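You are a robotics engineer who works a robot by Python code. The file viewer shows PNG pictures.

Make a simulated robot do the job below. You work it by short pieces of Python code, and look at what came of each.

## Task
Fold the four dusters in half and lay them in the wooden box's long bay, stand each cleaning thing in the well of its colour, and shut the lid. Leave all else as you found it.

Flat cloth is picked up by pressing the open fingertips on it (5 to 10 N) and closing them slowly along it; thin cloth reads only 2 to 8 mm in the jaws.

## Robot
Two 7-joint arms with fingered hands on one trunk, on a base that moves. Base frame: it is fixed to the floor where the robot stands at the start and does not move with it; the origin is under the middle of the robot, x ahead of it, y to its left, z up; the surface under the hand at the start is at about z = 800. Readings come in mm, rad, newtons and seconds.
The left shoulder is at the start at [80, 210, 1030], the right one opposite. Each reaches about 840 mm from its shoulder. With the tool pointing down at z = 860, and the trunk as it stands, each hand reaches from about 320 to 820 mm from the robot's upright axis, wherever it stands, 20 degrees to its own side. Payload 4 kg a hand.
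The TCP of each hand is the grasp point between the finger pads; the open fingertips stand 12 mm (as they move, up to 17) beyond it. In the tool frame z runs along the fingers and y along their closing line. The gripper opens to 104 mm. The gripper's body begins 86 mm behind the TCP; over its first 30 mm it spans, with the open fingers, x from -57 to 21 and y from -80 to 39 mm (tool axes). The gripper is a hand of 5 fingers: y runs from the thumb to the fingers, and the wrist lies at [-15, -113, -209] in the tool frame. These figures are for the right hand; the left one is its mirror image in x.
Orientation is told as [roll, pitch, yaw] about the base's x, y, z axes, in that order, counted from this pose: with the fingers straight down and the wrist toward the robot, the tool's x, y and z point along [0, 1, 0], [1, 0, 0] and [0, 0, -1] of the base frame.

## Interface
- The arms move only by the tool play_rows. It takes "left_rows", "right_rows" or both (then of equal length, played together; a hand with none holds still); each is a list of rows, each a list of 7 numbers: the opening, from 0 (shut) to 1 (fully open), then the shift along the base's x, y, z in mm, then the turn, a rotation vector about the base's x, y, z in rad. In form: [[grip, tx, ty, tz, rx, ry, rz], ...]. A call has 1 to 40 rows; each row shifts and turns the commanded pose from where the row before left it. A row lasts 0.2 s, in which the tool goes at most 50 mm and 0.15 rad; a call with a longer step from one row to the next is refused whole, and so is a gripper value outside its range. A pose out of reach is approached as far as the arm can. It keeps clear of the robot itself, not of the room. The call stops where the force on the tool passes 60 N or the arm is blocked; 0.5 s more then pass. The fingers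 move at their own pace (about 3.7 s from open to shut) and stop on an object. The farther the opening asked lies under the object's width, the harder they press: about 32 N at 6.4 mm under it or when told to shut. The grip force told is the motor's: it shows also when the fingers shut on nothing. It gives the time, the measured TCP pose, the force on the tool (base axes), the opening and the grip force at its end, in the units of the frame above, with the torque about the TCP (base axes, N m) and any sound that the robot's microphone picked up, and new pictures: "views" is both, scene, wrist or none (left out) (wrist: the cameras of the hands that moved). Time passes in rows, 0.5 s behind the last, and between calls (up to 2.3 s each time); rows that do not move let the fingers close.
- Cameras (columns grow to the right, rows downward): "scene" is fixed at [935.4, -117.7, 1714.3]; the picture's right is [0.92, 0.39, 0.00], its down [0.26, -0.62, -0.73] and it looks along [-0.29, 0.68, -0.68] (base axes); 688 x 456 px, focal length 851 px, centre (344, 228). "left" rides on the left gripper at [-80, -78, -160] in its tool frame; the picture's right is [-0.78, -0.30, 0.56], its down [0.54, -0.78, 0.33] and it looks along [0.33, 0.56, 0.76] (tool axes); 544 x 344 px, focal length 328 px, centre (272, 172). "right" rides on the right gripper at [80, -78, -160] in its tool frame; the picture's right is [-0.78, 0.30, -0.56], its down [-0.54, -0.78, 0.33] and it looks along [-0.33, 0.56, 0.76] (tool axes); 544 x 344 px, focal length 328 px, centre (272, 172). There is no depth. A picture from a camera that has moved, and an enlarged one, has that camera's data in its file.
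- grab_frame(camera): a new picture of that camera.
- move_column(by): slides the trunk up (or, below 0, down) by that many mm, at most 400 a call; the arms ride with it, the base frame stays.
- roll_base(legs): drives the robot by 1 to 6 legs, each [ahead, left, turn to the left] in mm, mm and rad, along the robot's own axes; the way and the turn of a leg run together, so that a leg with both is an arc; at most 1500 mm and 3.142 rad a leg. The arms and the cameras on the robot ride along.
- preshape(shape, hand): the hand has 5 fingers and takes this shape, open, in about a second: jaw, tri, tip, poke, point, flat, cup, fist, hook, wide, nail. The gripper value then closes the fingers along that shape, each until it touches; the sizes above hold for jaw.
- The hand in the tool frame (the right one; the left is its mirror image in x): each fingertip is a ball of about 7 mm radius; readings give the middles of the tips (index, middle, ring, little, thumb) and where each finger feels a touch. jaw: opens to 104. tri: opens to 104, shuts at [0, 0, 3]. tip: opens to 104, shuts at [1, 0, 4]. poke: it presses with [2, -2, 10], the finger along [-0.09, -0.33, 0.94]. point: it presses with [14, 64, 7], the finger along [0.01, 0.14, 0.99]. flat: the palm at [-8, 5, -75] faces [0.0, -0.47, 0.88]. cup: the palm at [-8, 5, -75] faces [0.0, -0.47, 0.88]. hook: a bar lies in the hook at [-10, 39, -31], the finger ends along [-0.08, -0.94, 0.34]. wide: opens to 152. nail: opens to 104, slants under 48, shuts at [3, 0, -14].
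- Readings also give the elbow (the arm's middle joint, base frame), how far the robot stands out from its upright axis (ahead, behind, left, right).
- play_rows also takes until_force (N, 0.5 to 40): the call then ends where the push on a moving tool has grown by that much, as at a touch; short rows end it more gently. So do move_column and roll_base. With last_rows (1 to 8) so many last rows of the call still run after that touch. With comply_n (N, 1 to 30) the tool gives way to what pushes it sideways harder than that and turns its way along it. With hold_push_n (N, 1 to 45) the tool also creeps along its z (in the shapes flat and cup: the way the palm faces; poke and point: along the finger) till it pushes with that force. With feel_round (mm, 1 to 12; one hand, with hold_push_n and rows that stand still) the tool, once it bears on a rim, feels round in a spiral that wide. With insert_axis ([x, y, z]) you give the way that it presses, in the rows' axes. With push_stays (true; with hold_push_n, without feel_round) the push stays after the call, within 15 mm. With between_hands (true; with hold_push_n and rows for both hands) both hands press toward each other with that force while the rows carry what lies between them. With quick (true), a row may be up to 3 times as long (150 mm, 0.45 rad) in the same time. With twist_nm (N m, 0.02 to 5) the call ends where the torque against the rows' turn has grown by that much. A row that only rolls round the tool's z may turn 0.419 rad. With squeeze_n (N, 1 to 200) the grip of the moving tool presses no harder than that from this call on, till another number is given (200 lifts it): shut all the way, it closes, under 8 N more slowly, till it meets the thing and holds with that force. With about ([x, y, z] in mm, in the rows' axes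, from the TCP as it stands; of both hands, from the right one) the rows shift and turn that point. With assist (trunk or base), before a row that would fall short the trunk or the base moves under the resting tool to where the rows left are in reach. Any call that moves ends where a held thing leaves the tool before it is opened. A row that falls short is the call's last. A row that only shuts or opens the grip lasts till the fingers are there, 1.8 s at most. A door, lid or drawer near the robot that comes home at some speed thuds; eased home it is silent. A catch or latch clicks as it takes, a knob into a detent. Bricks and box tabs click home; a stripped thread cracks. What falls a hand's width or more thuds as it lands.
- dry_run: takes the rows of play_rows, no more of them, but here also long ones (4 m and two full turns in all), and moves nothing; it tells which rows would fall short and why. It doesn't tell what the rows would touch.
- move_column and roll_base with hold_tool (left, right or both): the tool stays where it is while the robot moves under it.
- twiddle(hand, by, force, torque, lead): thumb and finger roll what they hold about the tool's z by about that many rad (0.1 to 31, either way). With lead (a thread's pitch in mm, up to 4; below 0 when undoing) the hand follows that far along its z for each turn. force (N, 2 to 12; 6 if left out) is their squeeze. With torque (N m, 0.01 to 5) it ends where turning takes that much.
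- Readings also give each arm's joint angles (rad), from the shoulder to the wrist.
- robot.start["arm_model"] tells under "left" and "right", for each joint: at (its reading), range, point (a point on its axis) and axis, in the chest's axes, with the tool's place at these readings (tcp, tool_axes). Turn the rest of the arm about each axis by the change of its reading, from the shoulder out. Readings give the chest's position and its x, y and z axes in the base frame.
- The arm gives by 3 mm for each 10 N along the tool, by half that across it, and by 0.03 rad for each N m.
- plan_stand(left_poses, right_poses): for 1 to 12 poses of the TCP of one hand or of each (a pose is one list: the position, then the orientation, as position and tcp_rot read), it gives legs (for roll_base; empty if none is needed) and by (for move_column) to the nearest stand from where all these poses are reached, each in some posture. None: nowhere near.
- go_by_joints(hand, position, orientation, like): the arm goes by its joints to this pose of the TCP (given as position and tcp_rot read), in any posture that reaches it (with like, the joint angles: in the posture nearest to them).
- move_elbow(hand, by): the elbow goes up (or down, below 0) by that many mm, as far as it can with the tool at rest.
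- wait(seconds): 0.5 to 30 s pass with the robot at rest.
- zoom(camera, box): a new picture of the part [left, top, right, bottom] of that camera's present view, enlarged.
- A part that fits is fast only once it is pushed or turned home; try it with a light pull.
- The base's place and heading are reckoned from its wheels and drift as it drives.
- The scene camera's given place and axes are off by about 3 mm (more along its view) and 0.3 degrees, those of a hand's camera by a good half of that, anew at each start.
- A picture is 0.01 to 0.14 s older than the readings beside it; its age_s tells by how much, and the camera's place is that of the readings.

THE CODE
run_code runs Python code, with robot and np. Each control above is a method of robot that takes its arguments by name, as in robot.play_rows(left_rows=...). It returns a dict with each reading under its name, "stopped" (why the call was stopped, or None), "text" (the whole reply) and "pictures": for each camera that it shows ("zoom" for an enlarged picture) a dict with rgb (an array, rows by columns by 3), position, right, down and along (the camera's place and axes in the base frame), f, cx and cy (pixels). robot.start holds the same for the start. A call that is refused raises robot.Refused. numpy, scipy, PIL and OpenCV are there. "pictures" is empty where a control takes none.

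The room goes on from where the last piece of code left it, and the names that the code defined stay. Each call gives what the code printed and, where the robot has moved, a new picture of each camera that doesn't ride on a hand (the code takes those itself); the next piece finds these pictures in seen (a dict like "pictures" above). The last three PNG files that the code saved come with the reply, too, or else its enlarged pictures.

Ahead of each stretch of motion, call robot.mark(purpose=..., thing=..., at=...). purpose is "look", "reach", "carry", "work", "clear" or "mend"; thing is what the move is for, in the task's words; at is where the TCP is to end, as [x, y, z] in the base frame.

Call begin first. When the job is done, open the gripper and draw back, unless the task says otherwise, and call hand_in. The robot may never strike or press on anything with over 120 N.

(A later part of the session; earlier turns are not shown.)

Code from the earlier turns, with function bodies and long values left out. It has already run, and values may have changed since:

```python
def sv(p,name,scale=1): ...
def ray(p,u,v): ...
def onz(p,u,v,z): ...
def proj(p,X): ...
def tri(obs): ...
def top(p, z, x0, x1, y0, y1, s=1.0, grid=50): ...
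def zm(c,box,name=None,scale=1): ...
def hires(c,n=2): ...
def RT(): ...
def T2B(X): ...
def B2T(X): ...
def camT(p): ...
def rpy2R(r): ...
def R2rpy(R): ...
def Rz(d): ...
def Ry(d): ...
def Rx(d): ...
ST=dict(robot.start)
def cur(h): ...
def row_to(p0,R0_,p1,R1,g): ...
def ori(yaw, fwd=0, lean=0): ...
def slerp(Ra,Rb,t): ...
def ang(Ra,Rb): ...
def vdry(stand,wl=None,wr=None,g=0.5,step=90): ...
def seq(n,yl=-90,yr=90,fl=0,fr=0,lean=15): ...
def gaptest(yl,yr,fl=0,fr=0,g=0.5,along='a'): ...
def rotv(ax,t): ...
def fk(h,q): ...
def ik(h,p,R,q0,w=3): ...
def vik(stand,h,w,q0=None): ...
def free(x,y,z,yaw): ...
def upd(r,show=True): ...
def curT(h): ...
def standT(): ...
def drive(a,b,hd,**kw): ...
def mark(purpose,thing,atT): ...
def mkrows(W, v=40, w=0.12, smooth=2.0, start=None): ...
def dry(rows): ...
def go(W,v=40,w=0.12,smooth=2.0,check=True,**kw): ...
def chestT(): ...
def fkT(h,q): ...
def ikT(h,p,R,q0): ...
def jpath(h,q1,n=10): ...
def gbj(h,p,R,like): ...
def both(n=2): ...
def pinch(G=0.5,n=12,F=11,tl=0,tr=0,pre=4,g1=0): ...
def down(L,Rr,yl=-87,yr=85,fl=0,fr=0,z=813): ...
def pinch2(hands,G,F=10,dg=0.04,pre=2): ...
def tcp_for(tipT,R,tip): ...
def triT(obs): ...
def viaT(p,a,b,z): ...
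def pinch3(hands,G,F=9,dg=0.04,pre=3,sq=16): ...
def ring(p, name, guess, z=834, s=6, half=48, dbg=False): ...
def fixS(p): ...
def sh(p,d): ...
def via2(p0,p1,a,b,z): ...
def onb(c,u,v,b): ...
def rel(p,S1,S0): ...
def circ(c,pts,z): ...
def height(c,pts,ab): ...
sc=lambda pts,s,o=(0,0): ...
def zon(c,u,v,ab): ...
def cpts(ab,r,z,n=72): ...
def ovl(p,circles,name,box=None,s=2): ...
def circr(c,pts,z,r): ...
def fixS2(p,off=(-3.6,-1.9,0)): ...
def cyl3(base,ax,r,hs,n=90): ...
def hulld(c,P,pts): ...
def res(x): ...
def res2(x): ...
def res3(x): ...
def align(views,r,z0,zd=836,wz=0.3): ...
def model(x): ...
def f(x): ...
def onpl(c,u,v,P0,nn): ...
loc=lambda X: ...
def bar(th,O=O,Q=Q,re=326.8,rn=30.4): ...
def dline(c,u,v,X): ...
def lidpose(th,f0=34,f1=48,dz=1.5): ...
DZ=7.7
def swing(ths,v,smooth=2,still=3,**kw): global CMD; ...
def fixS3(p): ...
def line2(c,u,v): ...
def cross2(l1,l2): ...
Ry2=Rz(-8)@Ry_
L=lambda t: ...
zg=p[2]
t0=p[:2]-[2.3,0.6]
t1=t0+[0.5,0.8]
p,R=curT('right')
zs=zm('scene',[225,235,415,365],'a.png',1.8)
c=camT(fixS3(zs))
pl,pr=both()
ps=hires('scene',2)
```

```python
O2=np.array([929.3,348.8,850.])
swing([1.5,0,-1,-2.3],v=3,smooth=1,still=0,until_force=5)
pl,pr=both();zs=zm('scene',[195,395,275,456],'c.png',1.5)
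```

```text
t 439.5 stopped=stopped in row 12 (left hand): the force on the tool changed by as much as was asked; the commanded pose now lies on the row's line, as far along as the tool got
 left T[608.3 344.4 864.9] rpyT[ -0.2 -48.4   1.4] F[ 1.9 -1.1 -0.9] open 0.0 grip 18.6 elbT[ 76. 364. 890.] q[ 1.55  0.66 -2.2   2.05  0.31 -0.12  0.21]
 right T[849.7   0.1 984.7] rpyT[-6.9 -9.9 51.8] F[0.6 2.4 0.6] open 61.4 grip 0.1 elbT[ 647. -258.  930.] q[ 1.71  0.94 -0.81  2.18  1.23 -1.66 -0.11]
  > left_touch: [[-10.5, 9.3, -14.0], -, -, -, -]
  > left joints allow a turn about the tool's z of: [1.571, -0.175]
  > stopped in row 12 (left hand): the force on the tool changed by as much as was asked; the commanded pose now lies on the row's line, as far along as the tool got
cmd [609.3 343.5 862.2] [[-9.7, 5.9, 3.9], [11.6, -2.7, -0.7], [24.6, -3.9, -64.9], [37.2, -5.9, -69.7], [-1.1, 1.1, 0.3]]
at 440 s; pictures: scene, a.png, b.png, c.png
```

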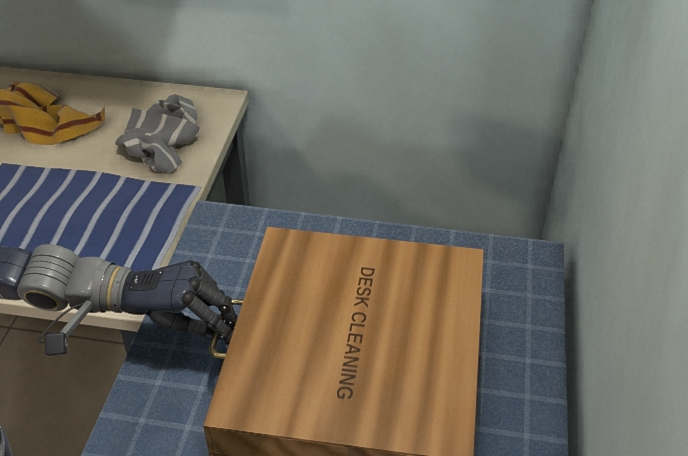

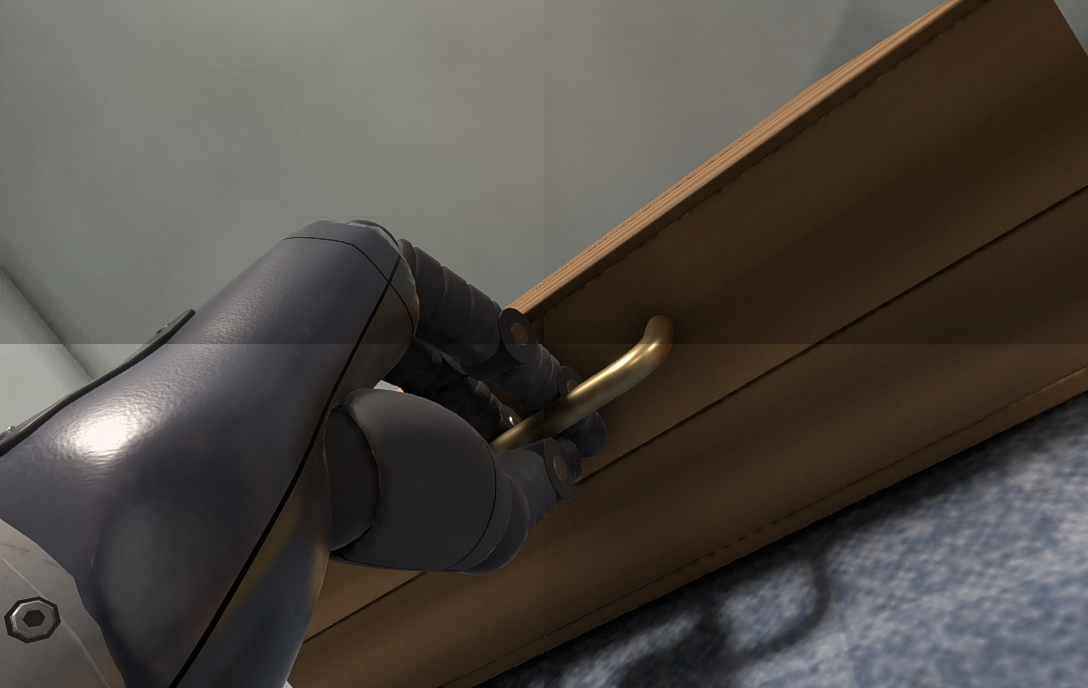

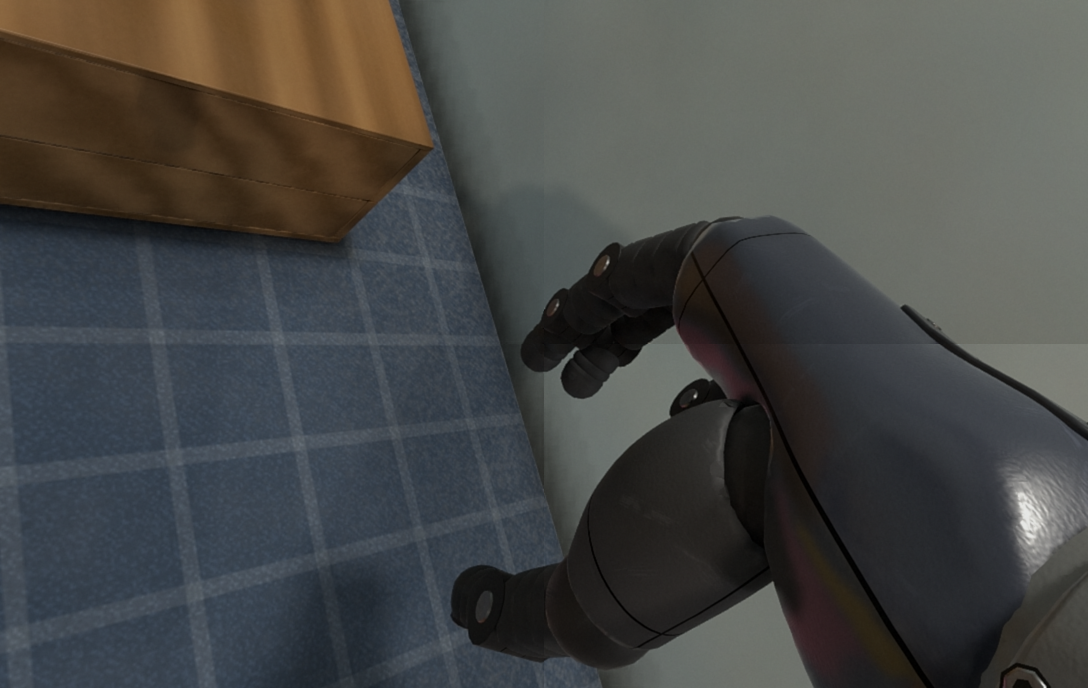

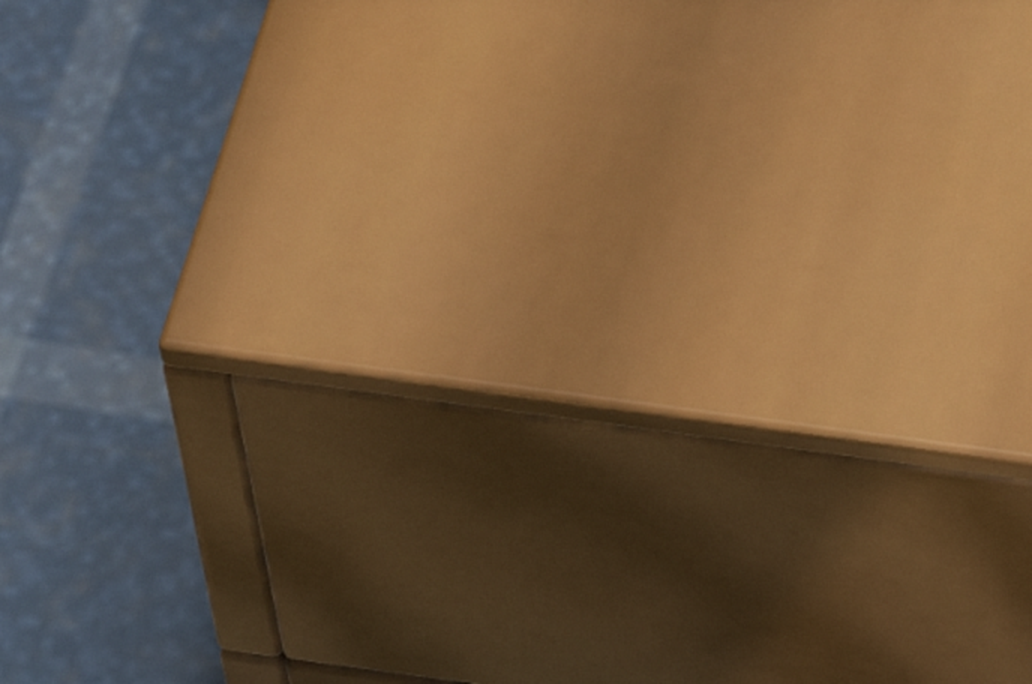

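```python
p,R=curT('left');Bq=p+R@np.array([0,6.3,-16.5])
T_=lambda yb,zb:Bq-R@np.array([0,yb,zb])
pr_,Rr_=curT('right')
end=(555,470,975)
mark('clear','lid handle',end)
W={'left':[(T_(3,-13),R,0.2,0.8),(T_(0,-6),R,0.2,3),(T_(0,24),R,0.22,8),((562,400,935),ori(8,42,0),1.0,18),(end,ori(15,35,0),1.0,18)],
   'right':[(pr_,Rr_,0.6)]*3+[(pr_,Rr_,1.0)]*2}
rows=mkrows(W,smooth=1.5);print(len(rows['left_rows']),dry(rows))
go(W,smooth=1.5)
pl,pr=both();ps=hires('scene',2);sv(ps,'c.png')
```

```text
23 every row is in reach
t 446.7 stopped=None
 left T[554.  471.  974.3] rpyT[-10.1 -33.7  18. ] F[-1.3 -1.  -0.1] open 102.3 grip 0.0 elbT[  40.  469. 1062.] q[ 1.38  1.37 -1.64  2.14  1.02 -0.4   0.53]
 right T[850.2  -0.  984.6] rpyT[-7.  -9.9 51.8] F[-0.4  2.8 -0.6] open 98.8 grip 0.1 elbT[ 647. -257.  930.] q[ 1.71  0.94 -0.81  2.18  1.23 -1.66 -0.11]
  > left joints allow a turn about the tool's z of: [0.0, -2.269]
  > right joints allow a turn about the tool's z of: [1.571, -2.443]
at 447 s; pictures: scene, a.png, b.png, c.png
```

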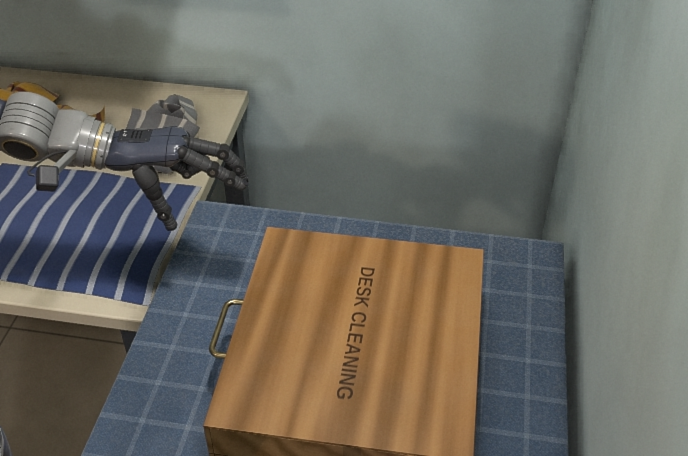

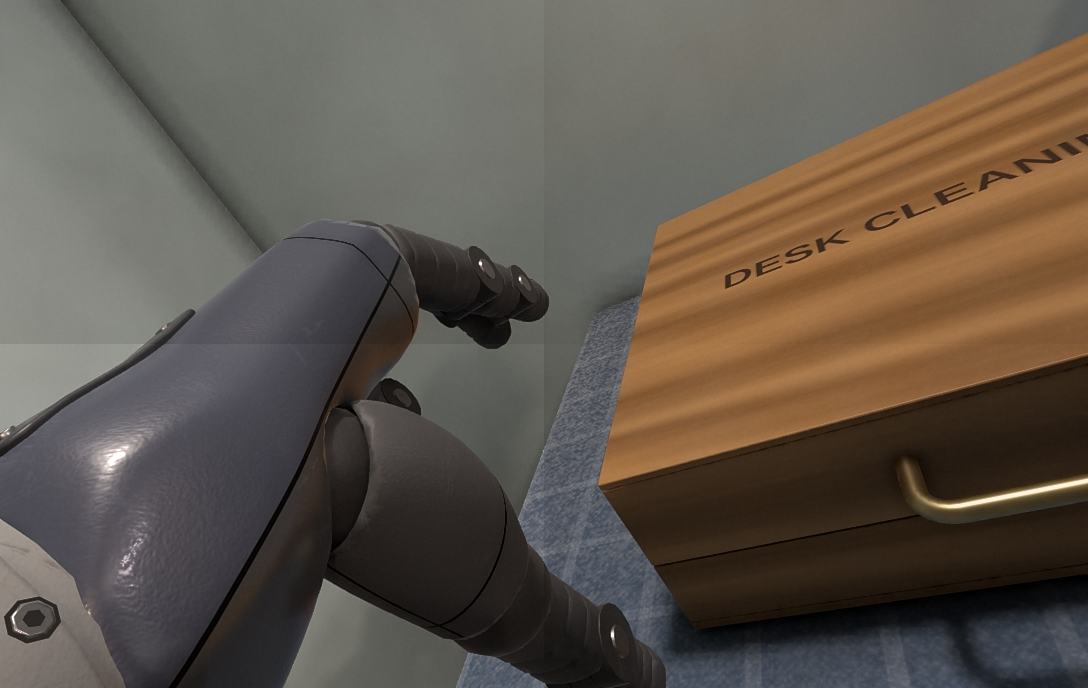

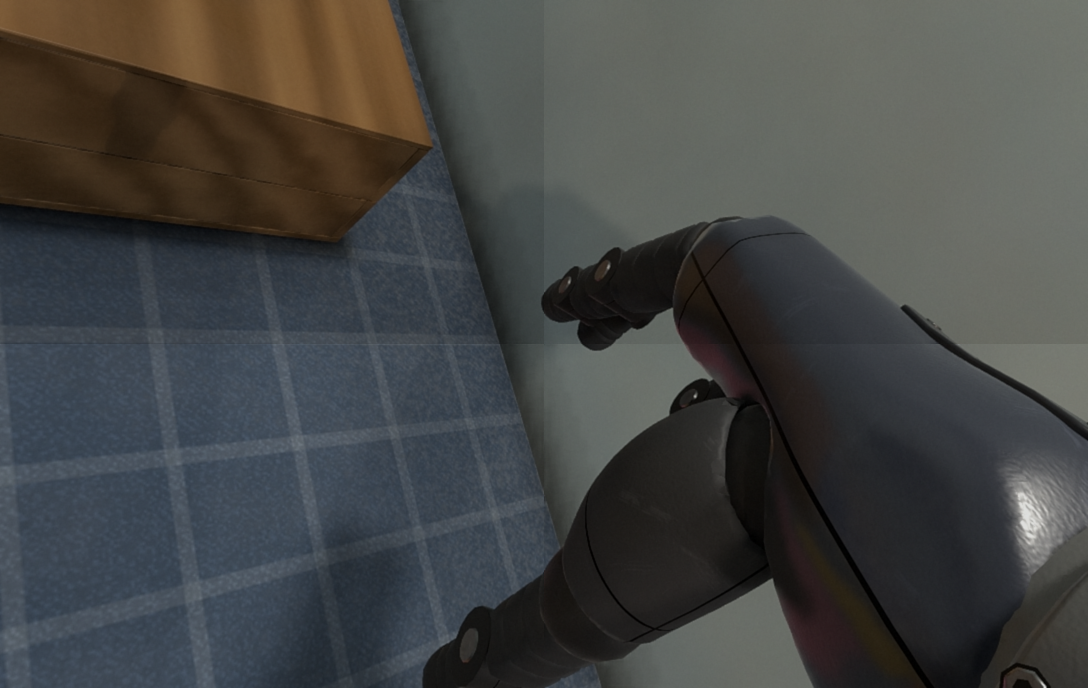

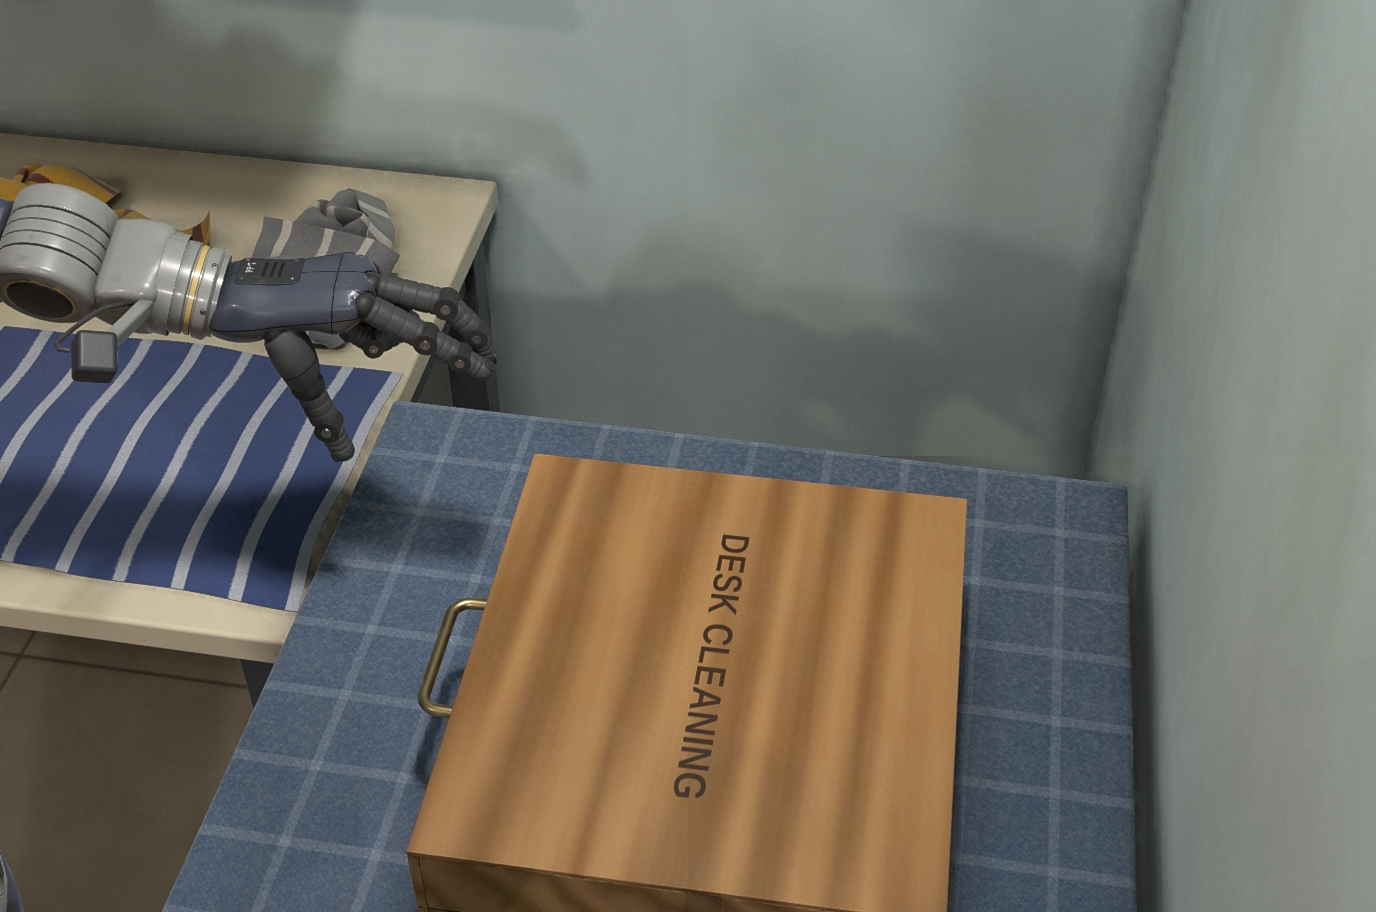

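Request:
hand_in()

```text
Handed in.
```

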